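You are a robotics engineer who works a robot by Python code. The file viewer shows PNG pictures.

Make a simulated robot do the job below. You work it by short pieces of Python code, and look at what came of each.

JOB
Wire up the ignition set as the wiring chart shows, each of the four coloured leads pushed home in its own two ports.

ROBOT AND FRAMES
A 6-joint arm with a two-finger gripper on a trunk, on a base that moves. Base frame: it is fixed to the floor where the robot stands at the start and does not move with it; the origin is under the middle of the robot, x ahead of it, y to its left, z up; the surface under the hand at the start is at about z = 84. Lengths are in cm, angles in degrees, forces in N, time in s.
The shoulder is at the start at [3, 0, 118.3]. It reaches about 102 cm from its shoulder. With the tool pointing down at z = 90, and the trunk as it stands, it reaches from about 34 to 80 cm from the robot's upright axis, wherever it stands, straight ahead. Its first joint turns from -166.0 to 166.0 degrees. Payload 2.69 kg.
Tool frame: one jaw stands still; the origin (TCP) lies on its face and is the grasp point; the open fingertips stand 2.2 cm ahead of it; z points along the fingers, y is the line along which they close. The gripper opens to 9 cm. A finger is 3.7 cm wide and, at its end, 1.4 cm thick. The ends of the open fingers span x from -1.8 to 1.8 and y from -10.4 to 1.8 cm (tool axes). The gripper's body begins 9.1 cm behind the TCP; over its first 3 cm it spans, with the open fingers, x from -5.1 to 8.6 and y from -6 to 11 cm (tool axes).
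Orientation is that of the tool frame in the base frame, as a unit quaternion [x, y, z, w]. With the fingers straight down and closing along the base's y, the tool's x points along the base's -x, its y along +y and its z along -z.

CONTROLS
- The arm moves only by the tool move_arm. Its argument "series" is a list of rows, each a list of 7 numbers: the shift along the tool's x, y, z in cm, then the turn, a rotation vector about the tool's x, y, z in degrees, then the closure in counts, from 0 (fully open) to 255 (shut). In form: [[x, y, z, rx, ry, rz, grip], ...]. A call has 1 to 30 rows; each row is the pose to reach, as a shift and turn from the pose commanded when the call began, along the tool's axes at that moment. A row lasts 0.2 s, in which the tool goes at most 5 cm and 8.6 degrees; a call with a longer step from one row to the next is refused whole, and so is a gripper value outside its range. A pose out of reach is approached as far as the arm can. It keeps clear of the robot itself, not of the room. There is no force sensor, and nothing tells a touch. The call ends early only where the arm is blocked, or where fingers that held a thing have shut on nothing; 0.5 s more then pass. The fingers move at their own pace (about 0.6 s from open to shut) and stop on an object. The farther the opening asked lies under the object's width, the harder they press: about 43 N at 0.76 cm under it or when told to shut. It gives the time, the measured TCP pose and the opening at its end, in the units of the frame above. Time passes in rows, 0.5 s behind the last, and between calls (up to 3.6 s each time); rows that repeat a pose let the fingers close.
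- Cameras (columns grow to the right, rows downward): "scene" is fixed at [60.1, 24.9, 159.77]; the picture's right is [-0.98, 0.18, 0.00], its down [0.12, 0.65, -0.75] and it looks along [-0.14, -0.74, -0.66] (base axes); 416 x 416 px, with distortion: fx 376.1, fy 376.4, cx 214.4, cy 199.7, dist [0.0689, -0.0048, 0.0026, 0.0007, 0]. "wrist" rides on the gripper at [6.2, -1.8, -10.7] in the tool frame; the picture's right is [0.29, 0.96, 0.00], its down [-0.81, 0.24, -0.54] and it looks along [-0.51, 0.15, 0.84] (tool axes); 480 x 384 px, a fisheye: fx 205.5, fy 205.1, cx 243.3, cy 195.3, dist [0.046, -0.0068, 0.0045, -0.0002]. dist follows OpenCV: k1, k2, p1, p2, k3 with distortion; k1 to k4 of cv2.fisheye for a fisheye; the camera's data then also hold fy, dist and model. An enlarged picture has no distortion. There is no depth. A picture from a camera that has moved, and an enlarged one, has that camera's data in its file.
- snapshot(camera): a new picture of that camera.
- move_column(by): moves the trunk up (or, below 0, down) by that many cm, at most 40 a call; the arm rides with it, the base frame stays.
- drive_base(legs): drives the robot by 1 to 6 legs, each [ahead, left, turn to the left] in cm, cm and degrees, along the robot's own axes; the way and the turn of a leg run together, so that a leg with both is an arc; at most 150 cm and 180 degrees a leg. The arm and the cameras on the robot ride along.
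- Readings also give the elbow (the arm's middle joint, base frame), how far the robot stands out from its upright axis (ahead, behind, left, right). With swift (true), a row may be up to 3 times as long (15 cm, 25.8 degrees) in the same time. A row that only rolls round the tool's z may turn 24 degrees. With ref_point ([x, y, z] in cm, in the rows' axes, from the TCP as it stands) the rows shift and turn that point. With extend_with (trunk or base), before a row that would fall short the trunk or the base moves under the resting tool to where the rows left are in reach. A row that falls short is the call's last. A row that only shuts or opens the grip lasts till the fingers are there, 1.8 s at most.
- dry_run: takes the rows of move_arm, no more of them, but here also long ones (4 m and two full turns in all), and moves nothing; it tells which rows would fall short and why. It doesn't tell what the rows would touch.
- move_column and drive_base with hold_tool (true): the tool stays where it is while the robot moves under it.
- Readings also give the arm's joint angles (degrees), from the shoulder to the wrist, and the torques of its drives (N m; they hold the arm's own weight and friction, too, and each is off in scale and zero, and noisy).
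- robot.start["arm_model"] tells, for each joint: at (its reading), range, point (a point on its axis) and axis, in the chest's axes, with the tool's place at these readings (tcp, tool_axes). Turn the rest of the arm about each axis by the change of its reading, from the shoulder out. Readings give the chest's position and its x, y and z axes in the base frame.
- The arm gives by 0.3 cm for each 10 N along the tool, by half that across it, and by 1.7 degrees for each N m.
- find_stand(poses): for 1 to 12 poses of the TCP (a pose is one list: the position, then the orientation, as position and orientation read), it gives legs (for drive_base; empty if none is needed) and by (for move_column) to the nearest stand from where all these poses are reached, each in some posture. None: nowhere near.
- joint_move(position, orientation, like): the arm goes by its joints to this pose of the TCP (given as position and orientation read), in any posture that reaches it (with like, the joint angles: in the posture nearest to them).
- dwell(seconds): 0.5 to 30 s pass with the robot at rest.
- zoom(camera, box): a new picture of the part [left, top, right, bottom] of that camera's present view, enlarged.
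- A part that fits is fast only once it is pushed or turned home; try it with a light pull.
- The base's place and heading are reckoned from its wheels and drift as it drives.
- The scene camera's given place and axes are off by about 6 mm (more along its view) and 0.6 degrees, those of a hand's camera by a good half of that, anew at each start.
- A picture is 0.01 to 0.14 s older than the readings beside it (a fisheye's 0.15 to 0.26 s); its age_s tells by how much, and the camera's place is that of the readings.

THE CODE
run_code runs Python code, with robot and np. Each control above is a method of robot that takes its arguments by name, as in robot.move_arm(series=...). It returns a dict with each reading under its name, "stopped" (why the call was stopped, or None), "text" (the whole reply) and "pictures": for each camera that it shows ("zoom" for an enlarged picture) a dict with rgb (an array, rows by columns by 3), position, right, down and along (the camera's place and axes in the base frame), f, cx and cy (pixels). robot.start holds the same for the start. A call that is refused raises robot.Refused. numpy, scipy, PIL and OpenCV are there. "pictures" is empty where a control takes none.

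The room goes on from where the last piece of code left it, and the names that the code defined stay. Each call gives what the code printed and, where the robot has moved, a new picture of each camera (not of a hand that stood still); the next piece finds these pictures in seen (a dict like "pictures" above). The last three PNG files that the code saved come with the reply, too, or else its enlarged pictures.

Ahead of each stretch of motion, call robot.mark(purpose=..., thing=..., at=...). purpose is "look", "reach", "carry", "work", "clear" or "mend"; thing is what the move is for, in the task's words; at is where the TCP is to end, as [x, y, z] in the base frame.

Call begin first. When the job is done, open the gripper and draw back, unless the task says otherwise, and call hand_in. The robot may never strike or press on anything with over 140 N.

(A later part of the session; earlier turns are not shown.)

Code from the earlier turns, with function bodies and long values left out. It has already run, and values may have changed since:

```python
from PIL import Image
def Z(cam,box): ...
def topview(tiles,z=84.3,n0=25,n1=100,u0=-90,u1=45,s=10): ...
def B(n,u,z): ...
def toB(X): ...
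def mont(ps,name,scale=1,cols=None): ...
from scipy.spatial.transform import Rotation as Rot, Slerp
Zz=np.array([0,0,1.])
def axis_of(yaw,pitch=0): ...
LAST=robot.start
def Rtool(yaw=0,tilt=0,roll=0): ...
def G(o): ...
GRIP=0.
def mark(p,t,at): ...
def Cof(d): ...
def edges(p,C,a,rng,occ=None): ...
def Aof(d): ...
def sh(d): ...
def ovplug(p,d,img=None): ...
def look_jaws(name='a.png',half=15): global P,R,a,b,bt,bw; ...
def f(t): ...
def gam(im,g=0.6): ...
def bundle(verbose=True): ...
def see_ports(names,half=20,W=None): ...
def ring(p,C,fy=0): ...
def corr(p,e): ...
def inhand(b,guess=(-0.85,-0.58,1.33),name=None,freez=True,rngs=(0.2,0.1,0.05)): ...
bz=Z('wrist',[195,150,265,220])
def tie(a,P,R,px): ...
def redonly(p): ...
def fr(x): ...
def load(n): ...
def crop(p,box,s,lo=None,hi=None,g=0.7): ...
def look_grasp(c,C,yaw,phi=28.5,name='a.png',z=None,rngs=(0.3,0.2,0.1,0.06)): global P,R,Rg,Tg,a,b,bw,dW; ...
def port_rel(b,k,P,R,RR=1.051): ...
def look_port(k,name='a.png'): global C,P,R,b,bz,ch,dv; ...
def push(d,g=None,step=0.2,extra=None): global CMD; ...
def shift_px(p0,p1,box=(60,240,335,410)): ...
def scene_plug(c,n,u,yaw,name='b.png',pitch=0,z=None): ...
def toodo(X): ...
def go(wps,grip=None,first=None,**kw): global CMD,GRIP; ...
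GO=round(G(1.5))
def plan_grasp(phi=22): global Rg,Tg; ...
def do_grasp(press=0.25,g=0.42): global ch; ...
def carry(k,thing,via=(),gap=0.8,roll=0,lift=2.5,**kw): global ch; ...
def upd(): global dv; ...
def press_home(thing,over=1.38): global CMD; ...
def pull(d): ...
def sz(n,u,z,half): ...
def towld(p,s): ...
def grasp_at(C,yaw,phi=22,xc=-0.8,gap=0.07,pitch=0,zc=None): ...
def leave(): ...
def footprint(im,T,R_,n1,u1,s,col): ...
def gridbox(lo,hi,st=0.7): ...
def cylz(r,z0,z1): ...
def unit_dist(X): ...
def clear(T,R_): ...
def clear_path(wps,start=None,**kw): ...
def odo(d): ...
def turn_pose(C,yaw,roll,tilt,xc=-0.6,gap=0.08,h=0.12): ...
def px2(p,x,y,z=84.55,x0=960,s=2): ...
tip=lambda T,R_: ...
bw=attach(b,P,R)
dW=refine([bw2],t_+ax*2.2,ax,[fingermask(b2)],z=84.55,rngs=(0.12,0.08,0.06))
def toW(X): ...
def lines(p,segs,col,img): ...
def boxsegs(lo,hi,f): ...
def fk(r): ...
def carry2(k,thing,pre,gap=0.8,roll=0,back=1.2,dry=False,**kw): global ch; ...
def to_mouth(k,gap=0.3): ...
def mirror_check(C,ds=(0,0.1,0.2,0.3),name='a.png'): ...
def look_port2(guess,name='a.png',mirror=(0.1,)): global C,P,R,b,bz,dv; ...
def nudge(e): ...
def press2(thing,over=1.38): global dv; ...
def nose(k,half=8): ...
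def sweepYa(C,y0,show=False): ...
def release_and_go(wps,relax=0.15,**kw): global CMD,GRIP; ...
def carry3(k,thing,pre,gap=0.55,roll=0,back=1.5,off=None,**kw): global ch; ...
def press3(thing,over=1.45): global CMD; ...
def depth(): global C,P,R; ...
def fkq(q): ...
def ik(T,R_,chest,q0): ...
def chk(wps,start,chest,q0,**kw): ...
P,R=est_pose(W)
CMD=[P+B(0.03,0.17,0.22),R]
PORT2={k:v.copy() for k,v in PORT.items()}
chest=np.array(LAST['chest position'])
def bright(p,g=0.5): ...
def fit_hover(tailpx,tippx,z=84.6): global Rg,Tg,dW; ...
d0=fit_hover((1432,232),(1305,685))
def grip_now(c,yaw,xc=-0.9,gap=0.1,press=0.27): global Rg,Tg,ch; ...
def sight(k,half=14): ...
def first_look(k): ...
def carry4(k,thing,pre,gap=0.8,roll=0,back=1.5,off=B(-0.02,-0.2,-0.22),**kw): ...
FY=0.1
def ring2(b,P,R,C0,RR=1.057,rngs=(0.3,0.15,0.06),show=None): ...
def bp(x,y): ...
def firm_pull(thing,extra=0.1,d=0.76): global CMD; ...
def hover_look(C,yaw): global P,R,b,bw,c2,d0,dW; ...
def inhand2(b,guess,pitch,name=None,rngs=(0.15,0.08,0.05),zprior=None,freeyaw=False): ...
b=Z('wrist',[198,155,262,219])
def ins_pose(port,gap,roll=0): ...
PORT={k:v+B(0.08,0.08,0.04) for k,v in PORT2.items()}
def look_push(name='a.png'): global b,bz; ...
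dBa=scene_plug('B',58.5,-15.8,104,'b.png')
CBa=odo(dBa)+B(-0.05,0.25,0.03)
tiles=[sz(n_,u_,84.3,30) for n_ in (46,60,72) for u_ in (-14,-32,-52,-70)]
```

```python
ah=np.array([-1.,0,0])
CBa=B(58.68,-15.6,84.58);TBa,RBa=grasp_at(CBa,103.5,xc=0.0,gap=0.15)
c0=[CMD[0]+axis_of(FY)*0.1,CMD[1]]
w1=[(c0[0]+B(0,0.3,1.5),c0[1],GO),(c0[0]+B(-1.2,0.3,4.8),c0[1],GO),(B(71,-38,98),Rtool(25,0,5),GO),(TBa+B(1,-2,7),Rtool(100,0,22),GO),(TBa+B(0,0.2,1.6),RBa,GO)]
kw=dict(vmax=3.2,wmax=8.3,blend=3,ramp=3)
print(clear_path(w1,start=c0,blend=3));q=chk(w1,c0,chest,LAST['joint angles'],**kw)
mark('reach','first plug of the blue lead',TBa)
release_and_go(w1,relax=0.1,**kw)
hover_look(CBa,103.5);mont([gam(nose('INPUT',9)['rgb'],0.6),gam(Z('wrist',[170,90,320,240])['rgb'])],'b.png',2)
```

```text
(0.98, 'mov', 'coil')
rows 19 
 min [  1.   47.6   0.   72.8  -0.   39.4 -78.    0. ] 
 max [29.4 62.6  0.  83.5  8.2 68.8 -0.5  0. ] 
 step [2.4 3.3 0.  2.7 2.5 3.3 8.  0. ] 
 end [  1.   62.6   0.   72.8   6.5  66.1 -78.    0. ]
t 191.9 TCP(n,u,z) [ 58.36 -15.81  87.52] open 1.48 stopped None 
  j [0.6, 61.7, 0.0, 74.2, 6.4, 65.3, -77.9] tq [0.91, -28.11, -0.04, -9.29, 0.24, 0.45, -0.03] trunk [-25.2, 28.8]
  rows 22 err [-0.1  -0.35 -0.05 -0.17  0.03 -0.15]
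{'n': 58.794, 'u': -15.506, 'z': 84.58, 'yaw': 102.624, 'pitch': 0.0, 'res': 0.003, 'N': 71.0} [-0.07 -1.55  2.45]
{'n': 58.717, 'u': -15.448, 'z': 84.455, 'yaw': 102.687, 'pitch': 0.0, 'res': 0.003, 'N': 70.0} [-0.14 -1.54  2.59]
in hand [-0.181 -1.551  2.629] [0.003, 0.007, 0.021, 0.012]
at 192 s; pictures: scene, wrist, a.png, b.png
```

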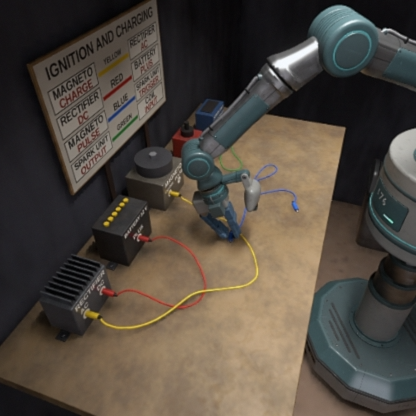

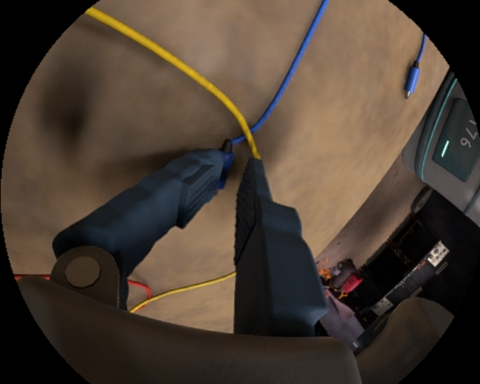

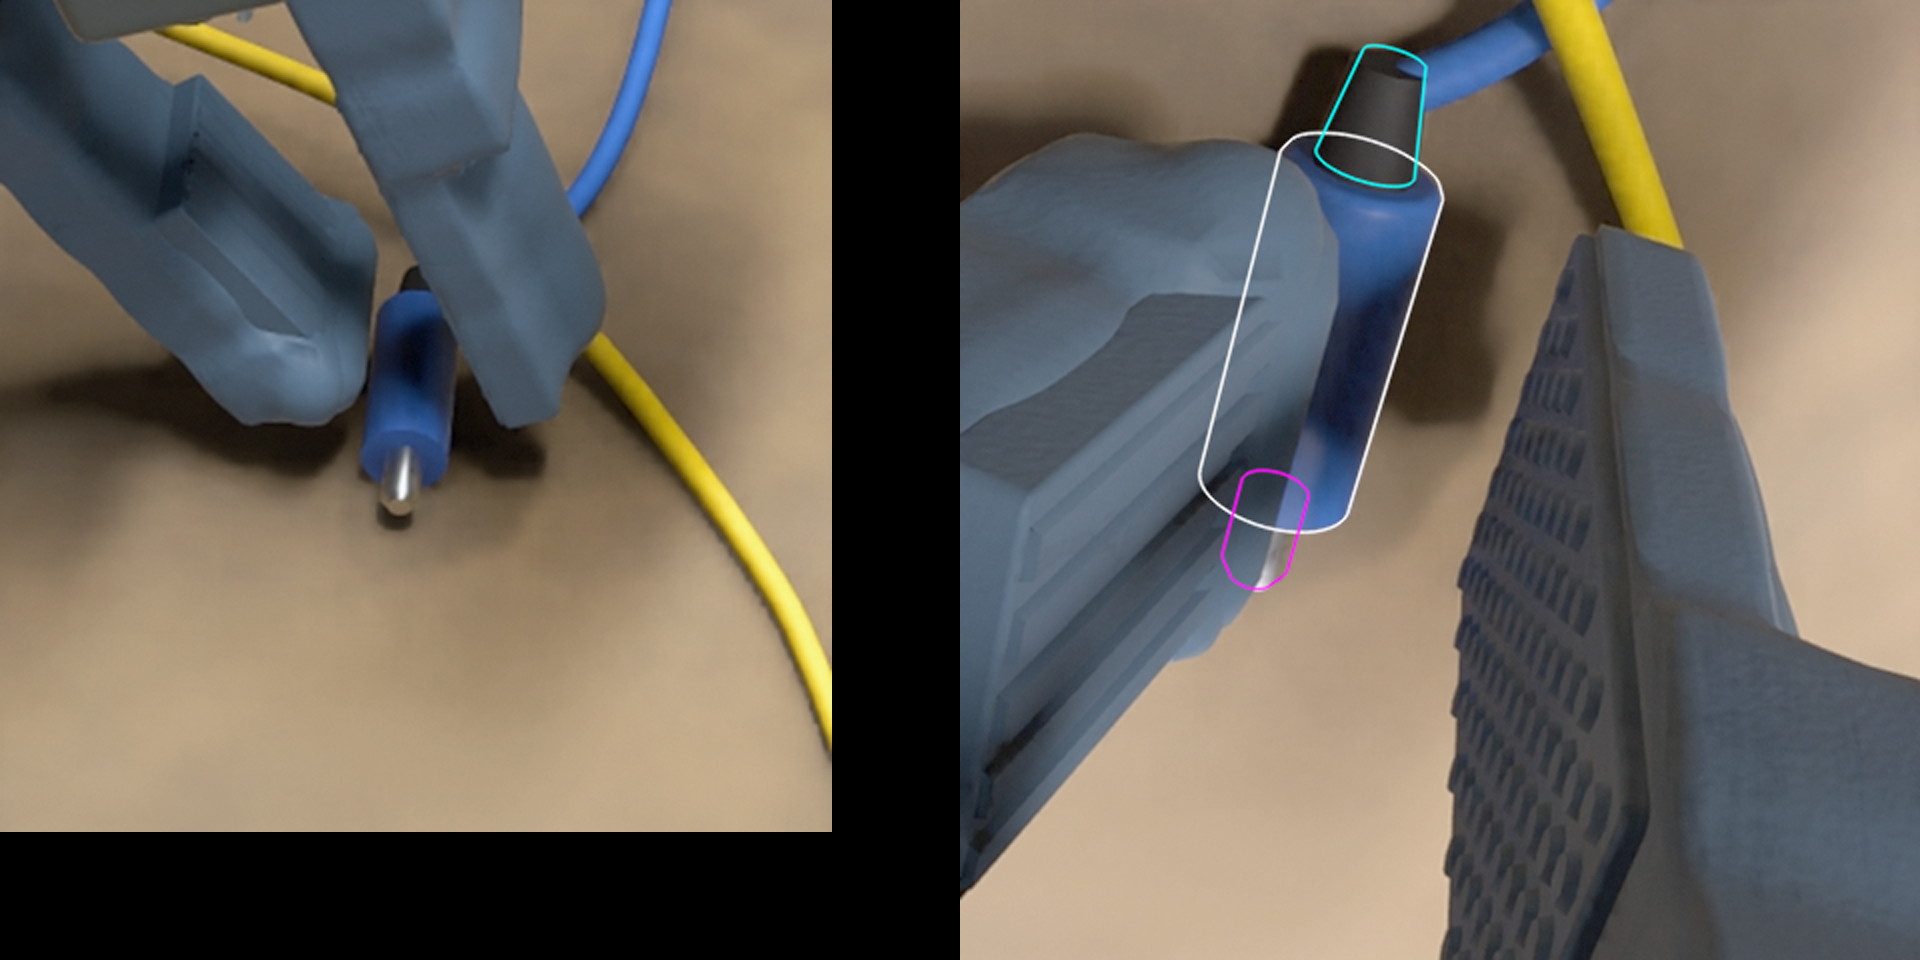

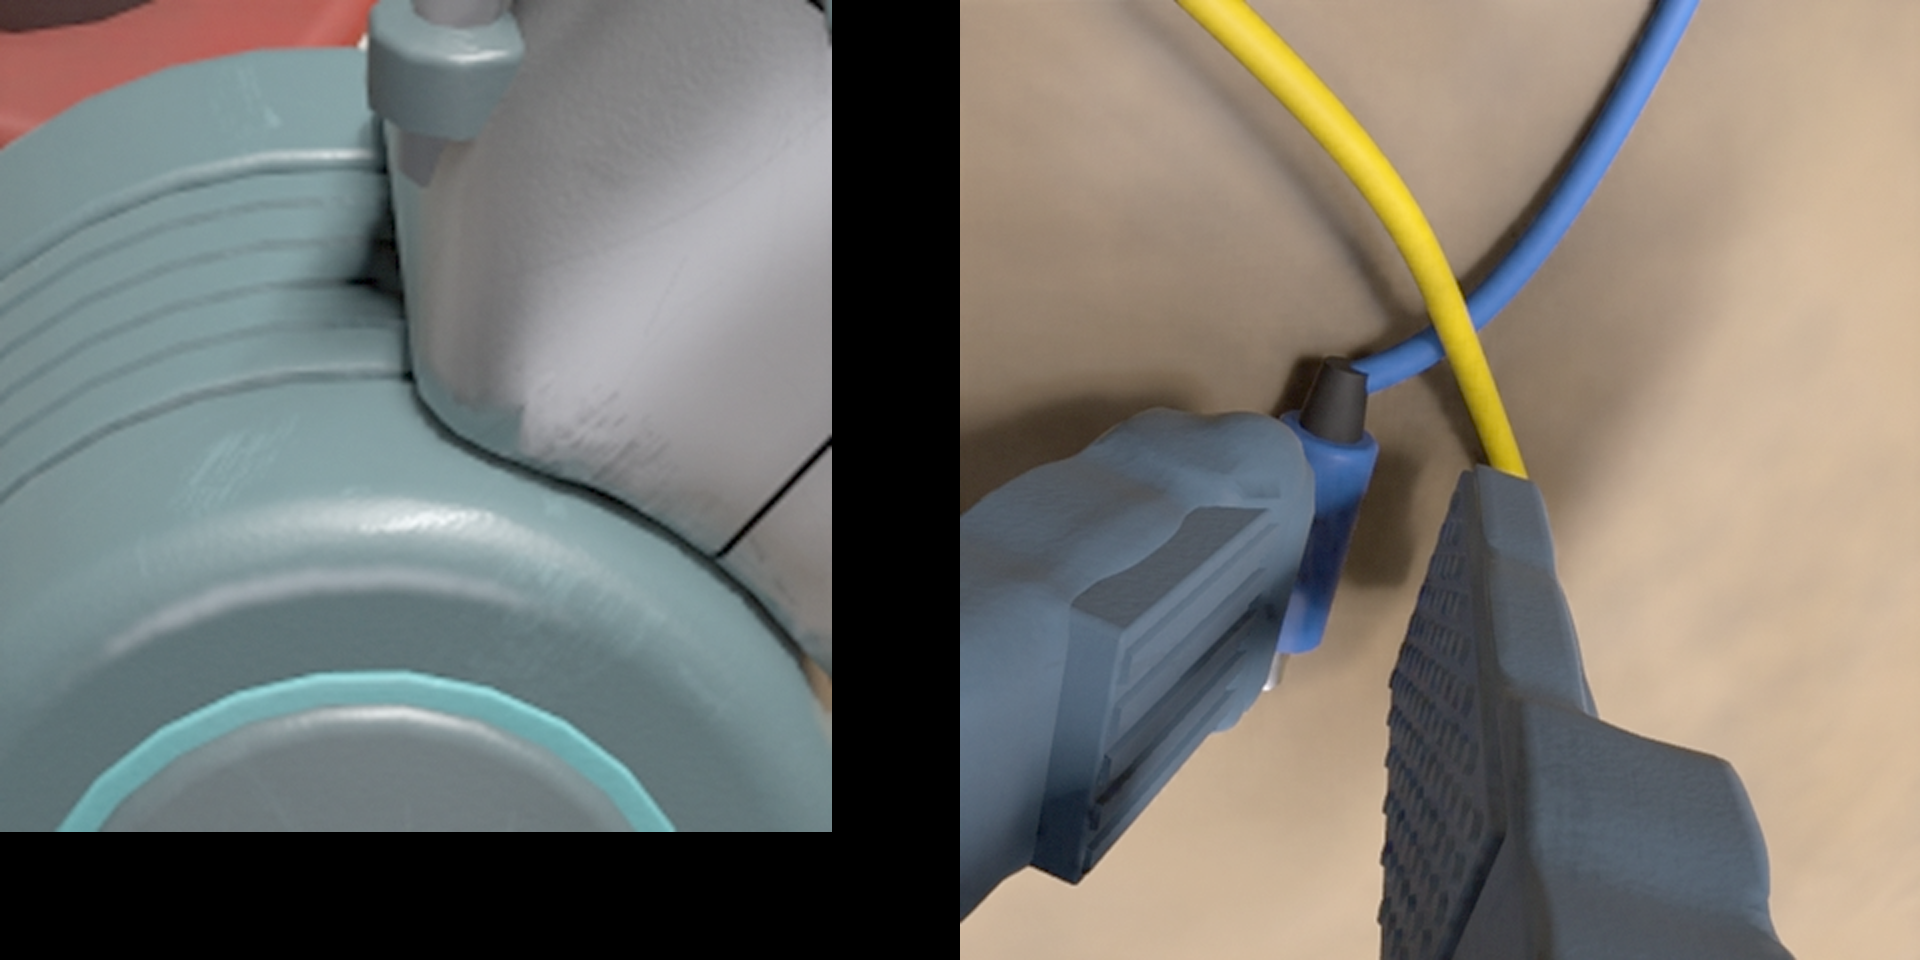

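```python
C=Cof(d0)*0.6+Cof(dW)*0.4;a_=axis_of(102.65);l_=np.cross(Zz,a_)
f_=lambda X:np.array([(X-C)@a_,(X-C)@l_,X[2]-C[2]+0.6]).round(2)
print('yellow',f_(px2(bw,1567,10,z=C[2]+0.1)),f_(px2(bw,1652,235,z=C[2]-0.15)))
print('blue',f_(px2(bw,1470,70,z=C[2]-0.2)),f_(px2(bw,1535,30,z=C[2]-0.35)))
for xc in (0,-0.8):
    T_,R_=grasp_at(C,102.65,xc=xc,gap=0.15);print(xc,[f_(T_+R_.apply(v)) for v in ((1.52,0,2.2),(1.52,0.93,2.2),(1.55,0,1.75),(0,1.5,2.0))])
```

```text
yellow [-2.82  1.14  0.7 ] [-1.11  2.65  0.45]
blue [-2.17  0.69  0.4 ] [-2.5   1.18  0.25]
0 [array([-1.52,  1.06, -0.05]), array([-1.52,  1.92,  0.29]), array([-1.55,  0.89,  0.36]), array([0.  , 2.37, 0.69])]
-0.8 [array([-2.32,  1.06, -0.05]), array([-2.32,  1.92,  0.29]), array([-2.35,  0.89,  0.36]), array([-0.8 ,  2.37,  0.69])]
at 192 s; pictures: none, as the robot has not moved
```

```python
D=B(0.06,0.25,0.08)
T1,R1=grasp_at(C,102.65,xc=0.15,gap=0.17);T2,R2=grasp_at(C,102.65,xc=-1.0,gap=0.2);print(toB(CMD[0]-P),toB(T1),toB(T2))
T1[2]=T2[2]=86.2
go([(T1+D+Zz*0.7,R1,GO),(T1+D,R1,GO),(T2+D,R2,GO)],vmax=0.8,blend=0.15,ramp=1.5,grip=GRIP)
hover_look(C,102.65)
```

```text
[0.14697625 0.23286289 0.13399143] [ 58.48171166 -15.39257743  85.91489087] [ 58.70198505 -16.52174816  85.91489087]
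t 193.2 TCP(n,u,z) [ 58.82 -16.51  86.24] open 1.48 stopped None 
  j [1.4, 63.0, 0.0, 73.8, 6.4, 64.4, -78.3] tq [1.59, -27.67, -0.36, -8.78, 0.07, 0.49, 0.02] trunk [-25.2, 28.8]
  rows 6 err [ 0.05 -0.24 -0.04 -0.04 -0.07  0.26]
{'n': 58.809, 'u': -15.611, 'z': 84.53, 'yaw': 101.53, 'pitch': 0.0, 'res': 0.004, 'N': 97.0} [-0.78 -0.82  1.49]
{'n': 59.115, 'u': -15.894, 'z': 84.947, 'yaw': 101.909, 'pitch': 0.0, 'res': 0.006, 'N': 101.0} [-0.44 -0.89  1.02]
in hand [-0.789 -0.861  1.462] [0.011, 0.011, 0.012, 0.034]
at 193 s; pictures: scene, wrist, a.png
```

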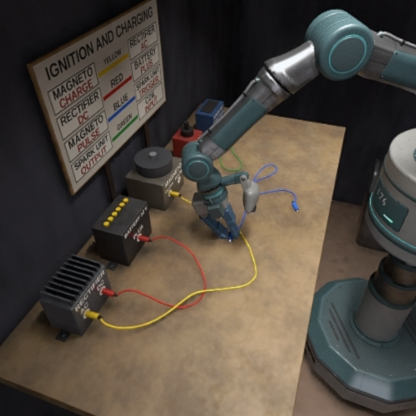

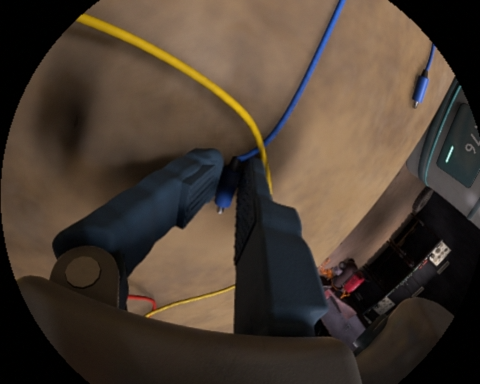

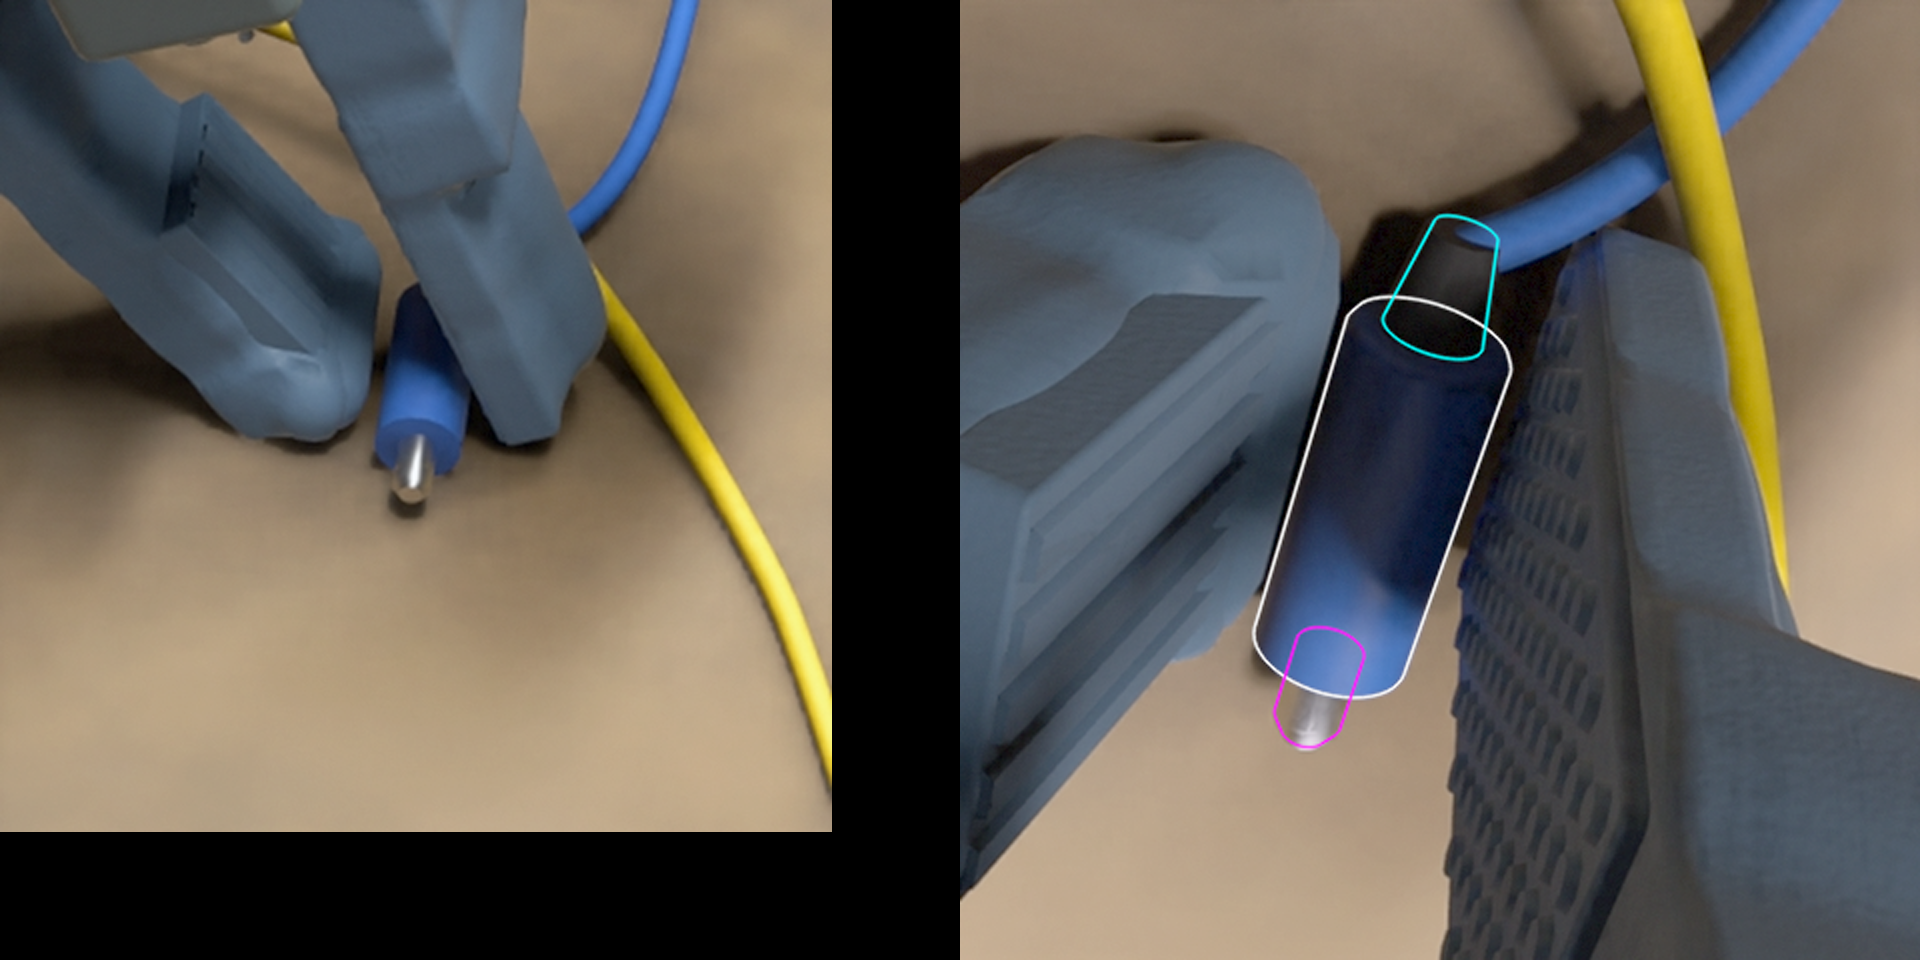

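```python
E=CMD[0]-l_*0.1-Zz*0.5
go([(E,CMD[1],G(1.3))],vmax=0.3,ramp=1,grip=[G(1.02),G(1.02),G(0.42)])
look_jaws(half=22);ch,ah_,pt=inhand2(b,(-0.8,-0.585,1.3),0,'b.png',rngs=(0.25,0.12,0.06),zprior=1.3)
```

```text
t 194.8 TCP(n,u,z) [ 58.95 -16.57  86.07] open 0.88 stopped None 
  j [1.5, 63.4, 0.0, 73.3, 6.4, 64.6, -78.3] tq [0.86, -23.69, -0.52, -8.83, 0.04, -0.57, 0.01] trunk [-25.2, 28.8]
  rows 6 err [ 0.09 -0.32  0.29  0.05  0.13  0.23]
in hand [-0.852 -0.574  1.369 -0.557  0.326] [0.005, 0.012, 0.004, 0.009]
at 195 s; pictures: scene, wrist, a.png, b.png
```

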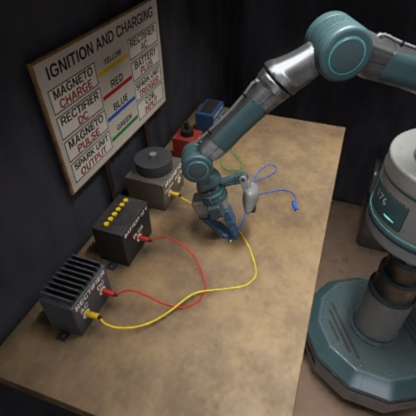

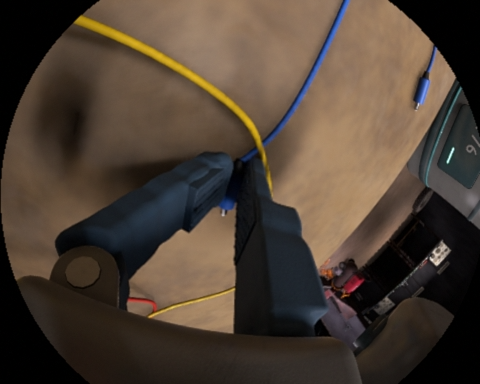

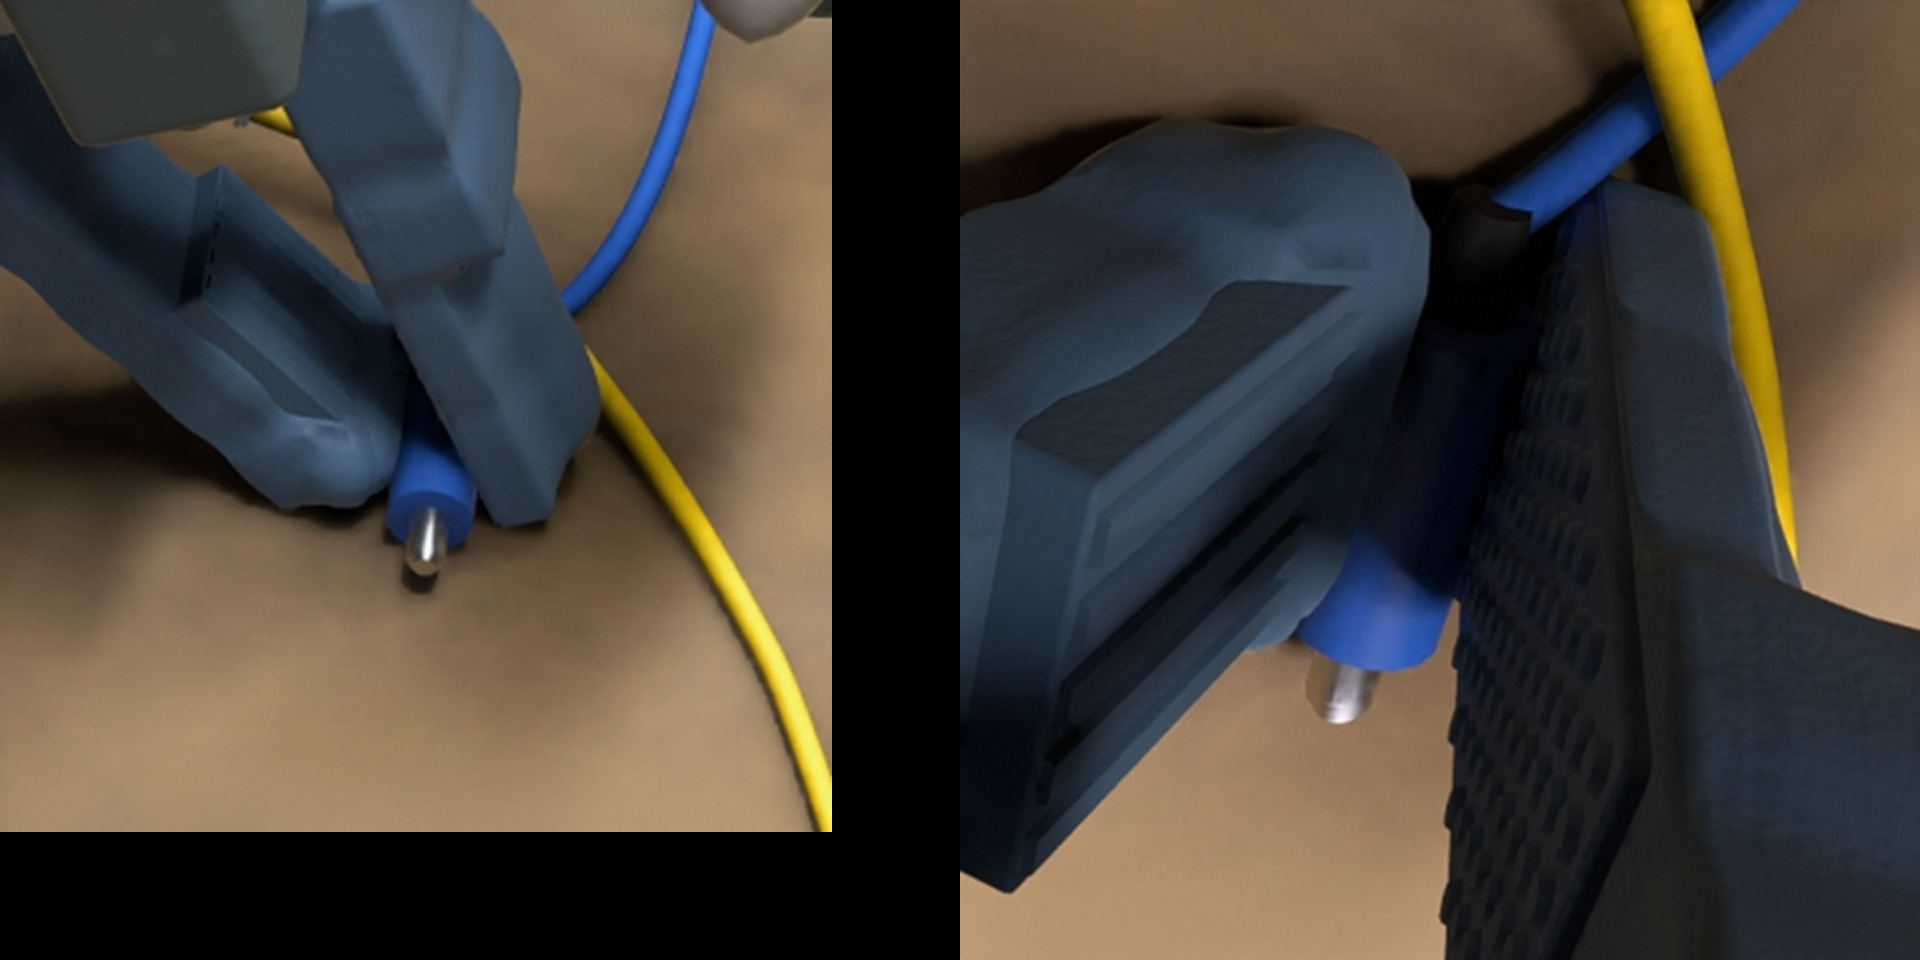

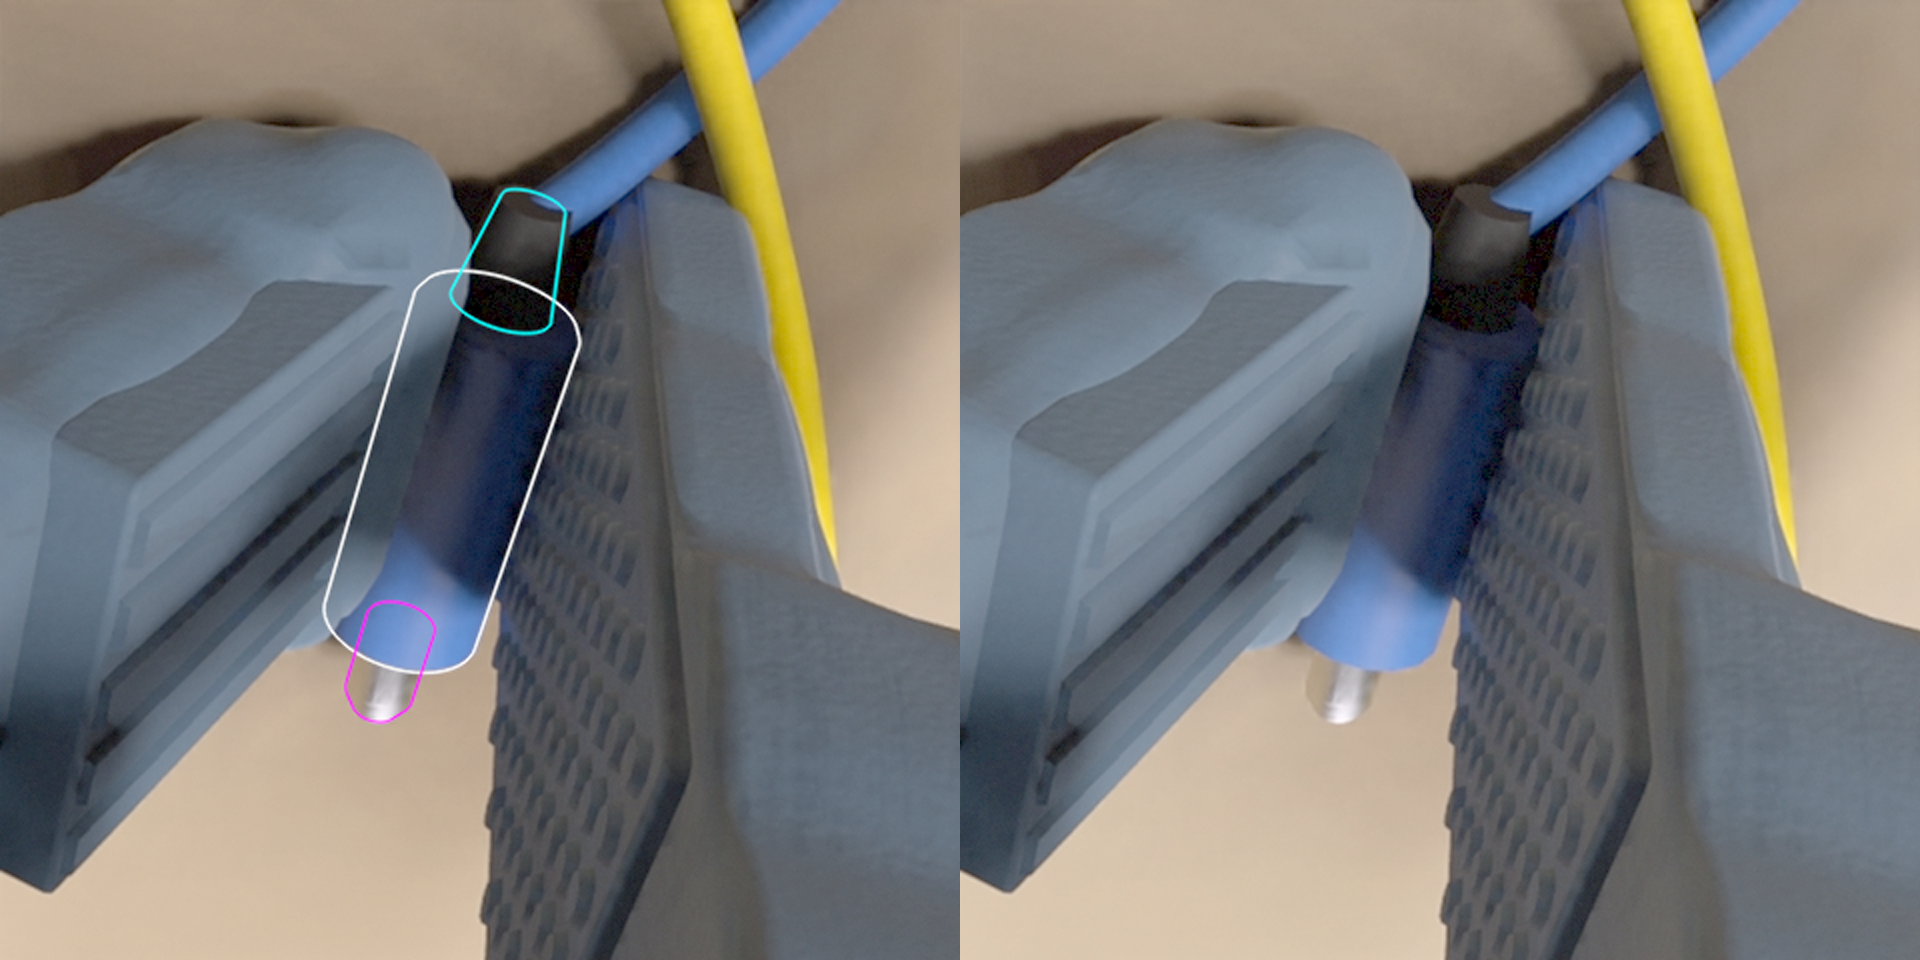

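```python
ch=np.array([-0.825,-0.582,1.32]);ah=np.array([-1.,0,0]);PORT['PULSE']=PORT2['PULSE']+B(0.15,0.15,0.04)
carry4('PULSE','first plug of the blue lead to Magneto PULSE',[(CMD[0]+B(0.6,1.0,3),CMD[1]),(B(66,-13.5,95),Rtool(60,0,13)),(B(70,-21,98),Rtool(20,0,4)),(B(72,-28.6,94.5),None)],gap=0.8,vmax=2.6,wmax=7.5,blend=4,ramp=3.5)
```

```text
clear (1.04, 'box', 'fly') home [(0.42, 'fix', 'mag'), (0.42, 'mov', 'mag'), (0.82, 'box', 'fly'), (0.84, 'body', 'fly')]
rows 22 
 min [  1.6  51.    0.   65.7   0.1  49.4 -78.    0. ] 
 max [15.6 64.1  0.  77.8 12.1 68.2 15.6  0. ] 
 step [1.6 3.1 0.  3.2 1.6 1.9 7.1 0. ] 
 end [15.6 62.3  0.  65.7  0.1 52.1 14.5  0. ]
t 200.1 TCP(n,u,z) [ 76.03 -28.68  89.95] open 0.88 stopped None 
  j [15.2, 61.1, 0.0, 67.7, 0.1, 50.6, 14.6] tq [0.7, -29.44, 0.38, -10.93, 0.02, -0.02, 0.1] trunk [-25.2, 28.8]
  rows 23 err [-0.11 -0.19 -0.01  0.06 -0.22  0.18]
hole [ 80.05 -29.14  88.26] 0.67
in hand [-0.873 -0.564  1.436 -0.318  0.408] [0.003, 0.005, 0.006, 0.012]
ring2 [ 79.95 -29.16  88.45] res 0.0037 N 94
port - pin tip [ 0.75  0.08 -0.11]
at 200 s; pictures: scene, wrist, a.png
```

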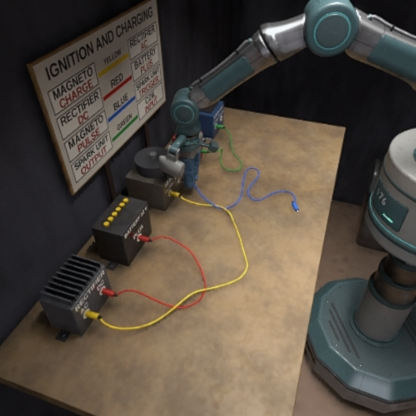

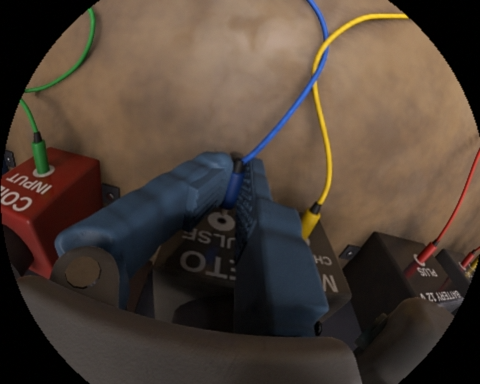

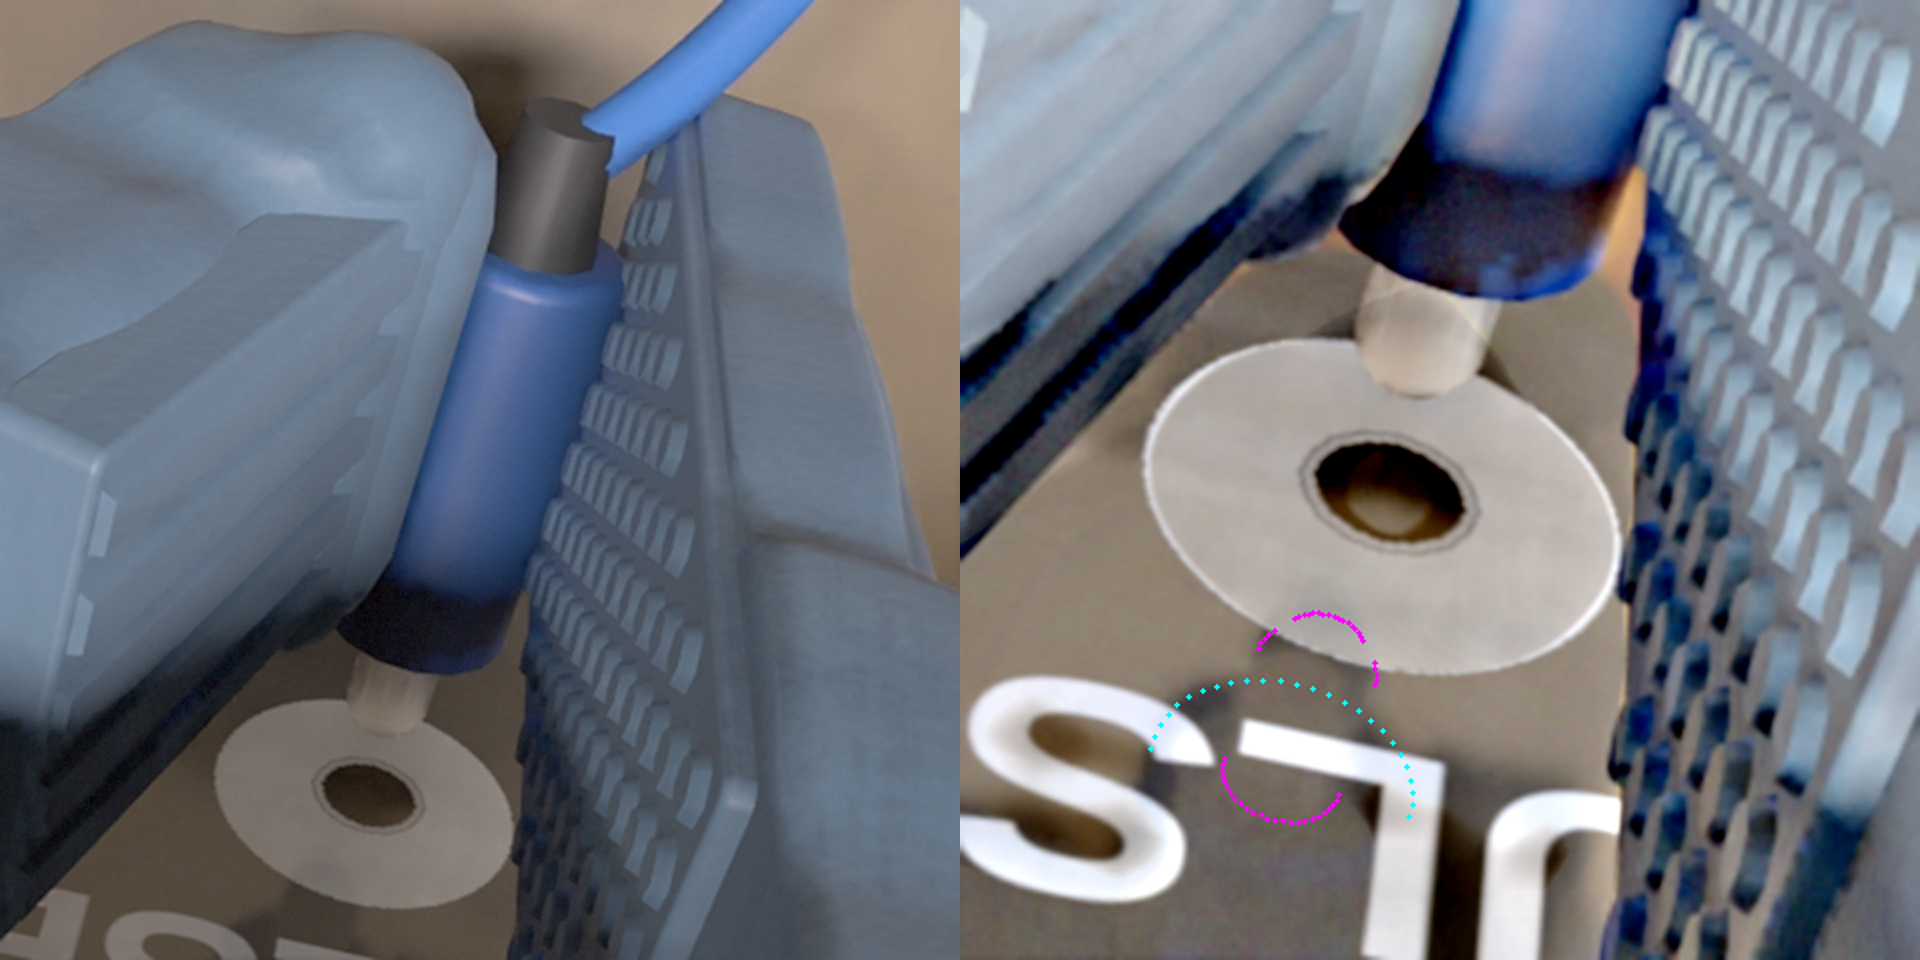

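```python
ch=np.array([-0.835,-0.578,1.36]);upd();nudge(B(0.48,0.06,-0.07))
```

```text
port - pin tip [ 0.74  0.07 -0.07]
t 201.0 TCP(n,u,z) [ 76.63 -28.64  89.91] open 0.88 stopped None 
  j [15.3, 61.9, 0.0, 66.1, 0.1, 51.5, 14.4] tq [1.68, -29.78, -0.28, -10.54, 0.07, -0.14, 0.01] trunk [-25.2, 28.8]
  rows 4 err [-0.   -0.21  0.02  0.06 -0.22  0.18]
in hand [-0.961 -0.55   1.565 -1.791  0.43 ] [0.003, 0.011, 0.003, 0.005]
ring2 [ 80.06 -29.31  88.28] res 0.0014 N 66
port - pin tip [ 0.34 -0.07 -0.18]
at 201 s; pictures: scene, wrist, a.png
```

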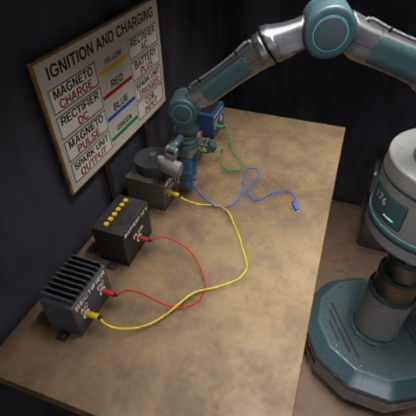

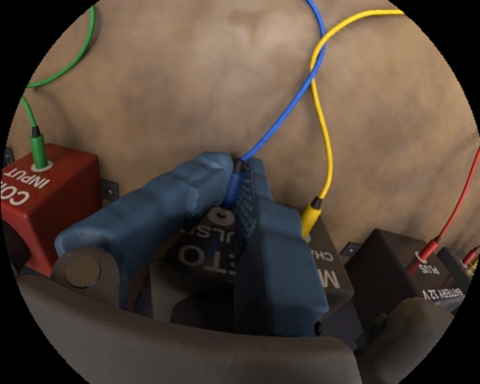

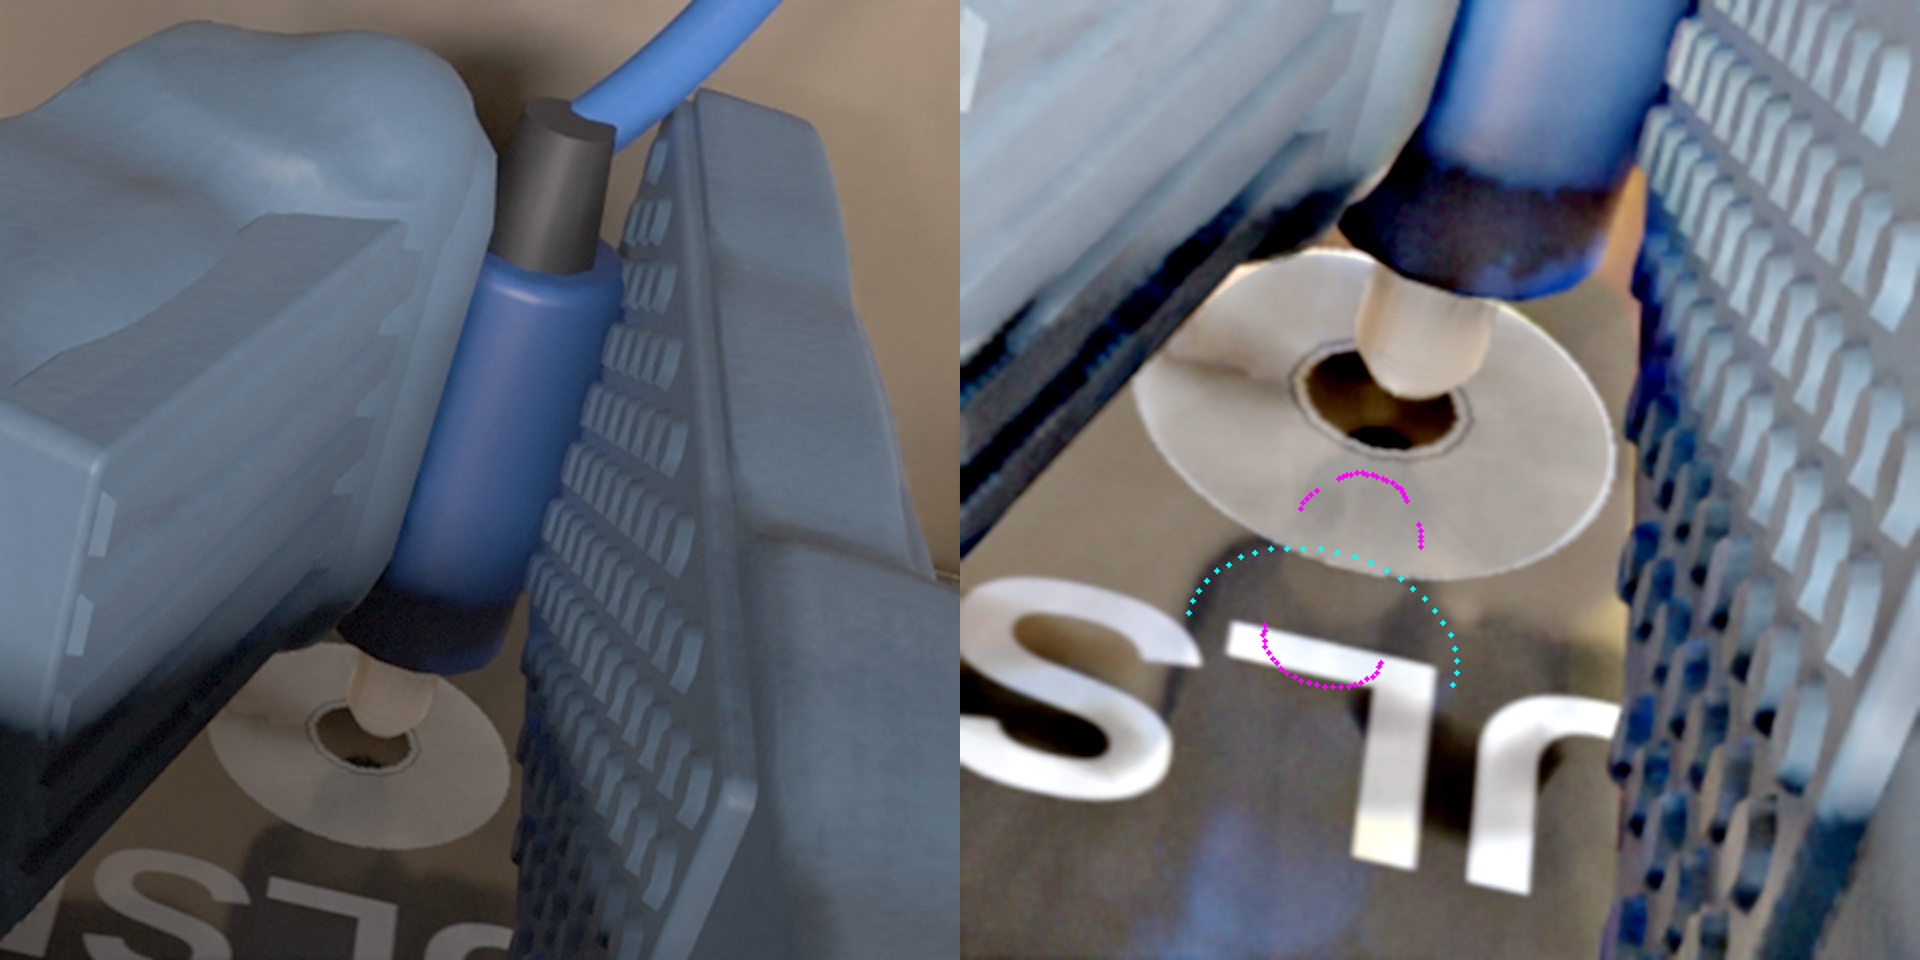

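```python
dv=B(0.3,-0.05,-0.09);press3('press the blue plug home in Magneto PULSE',over=1.48)
```

```text
t 203.3 TCP(n,u,z) [ 77.71 -28.71  89.74] open 0.82 stopped None 
  j [15.6, 64.8, 0.0, 60.2, 0.0, 55.4, 14.5] tq [2.14, -31.73, 0.04, -16.63, -0.35, -3.95, -0.12] trunk [-25.2, 28.8]
ring2 [ 80.09 -29.23  88.21] res 0.002 N 14
port - pin tip [-0.81  0.03 -0.16]
at 203 s; pictures: scene, wrist, a.png
```

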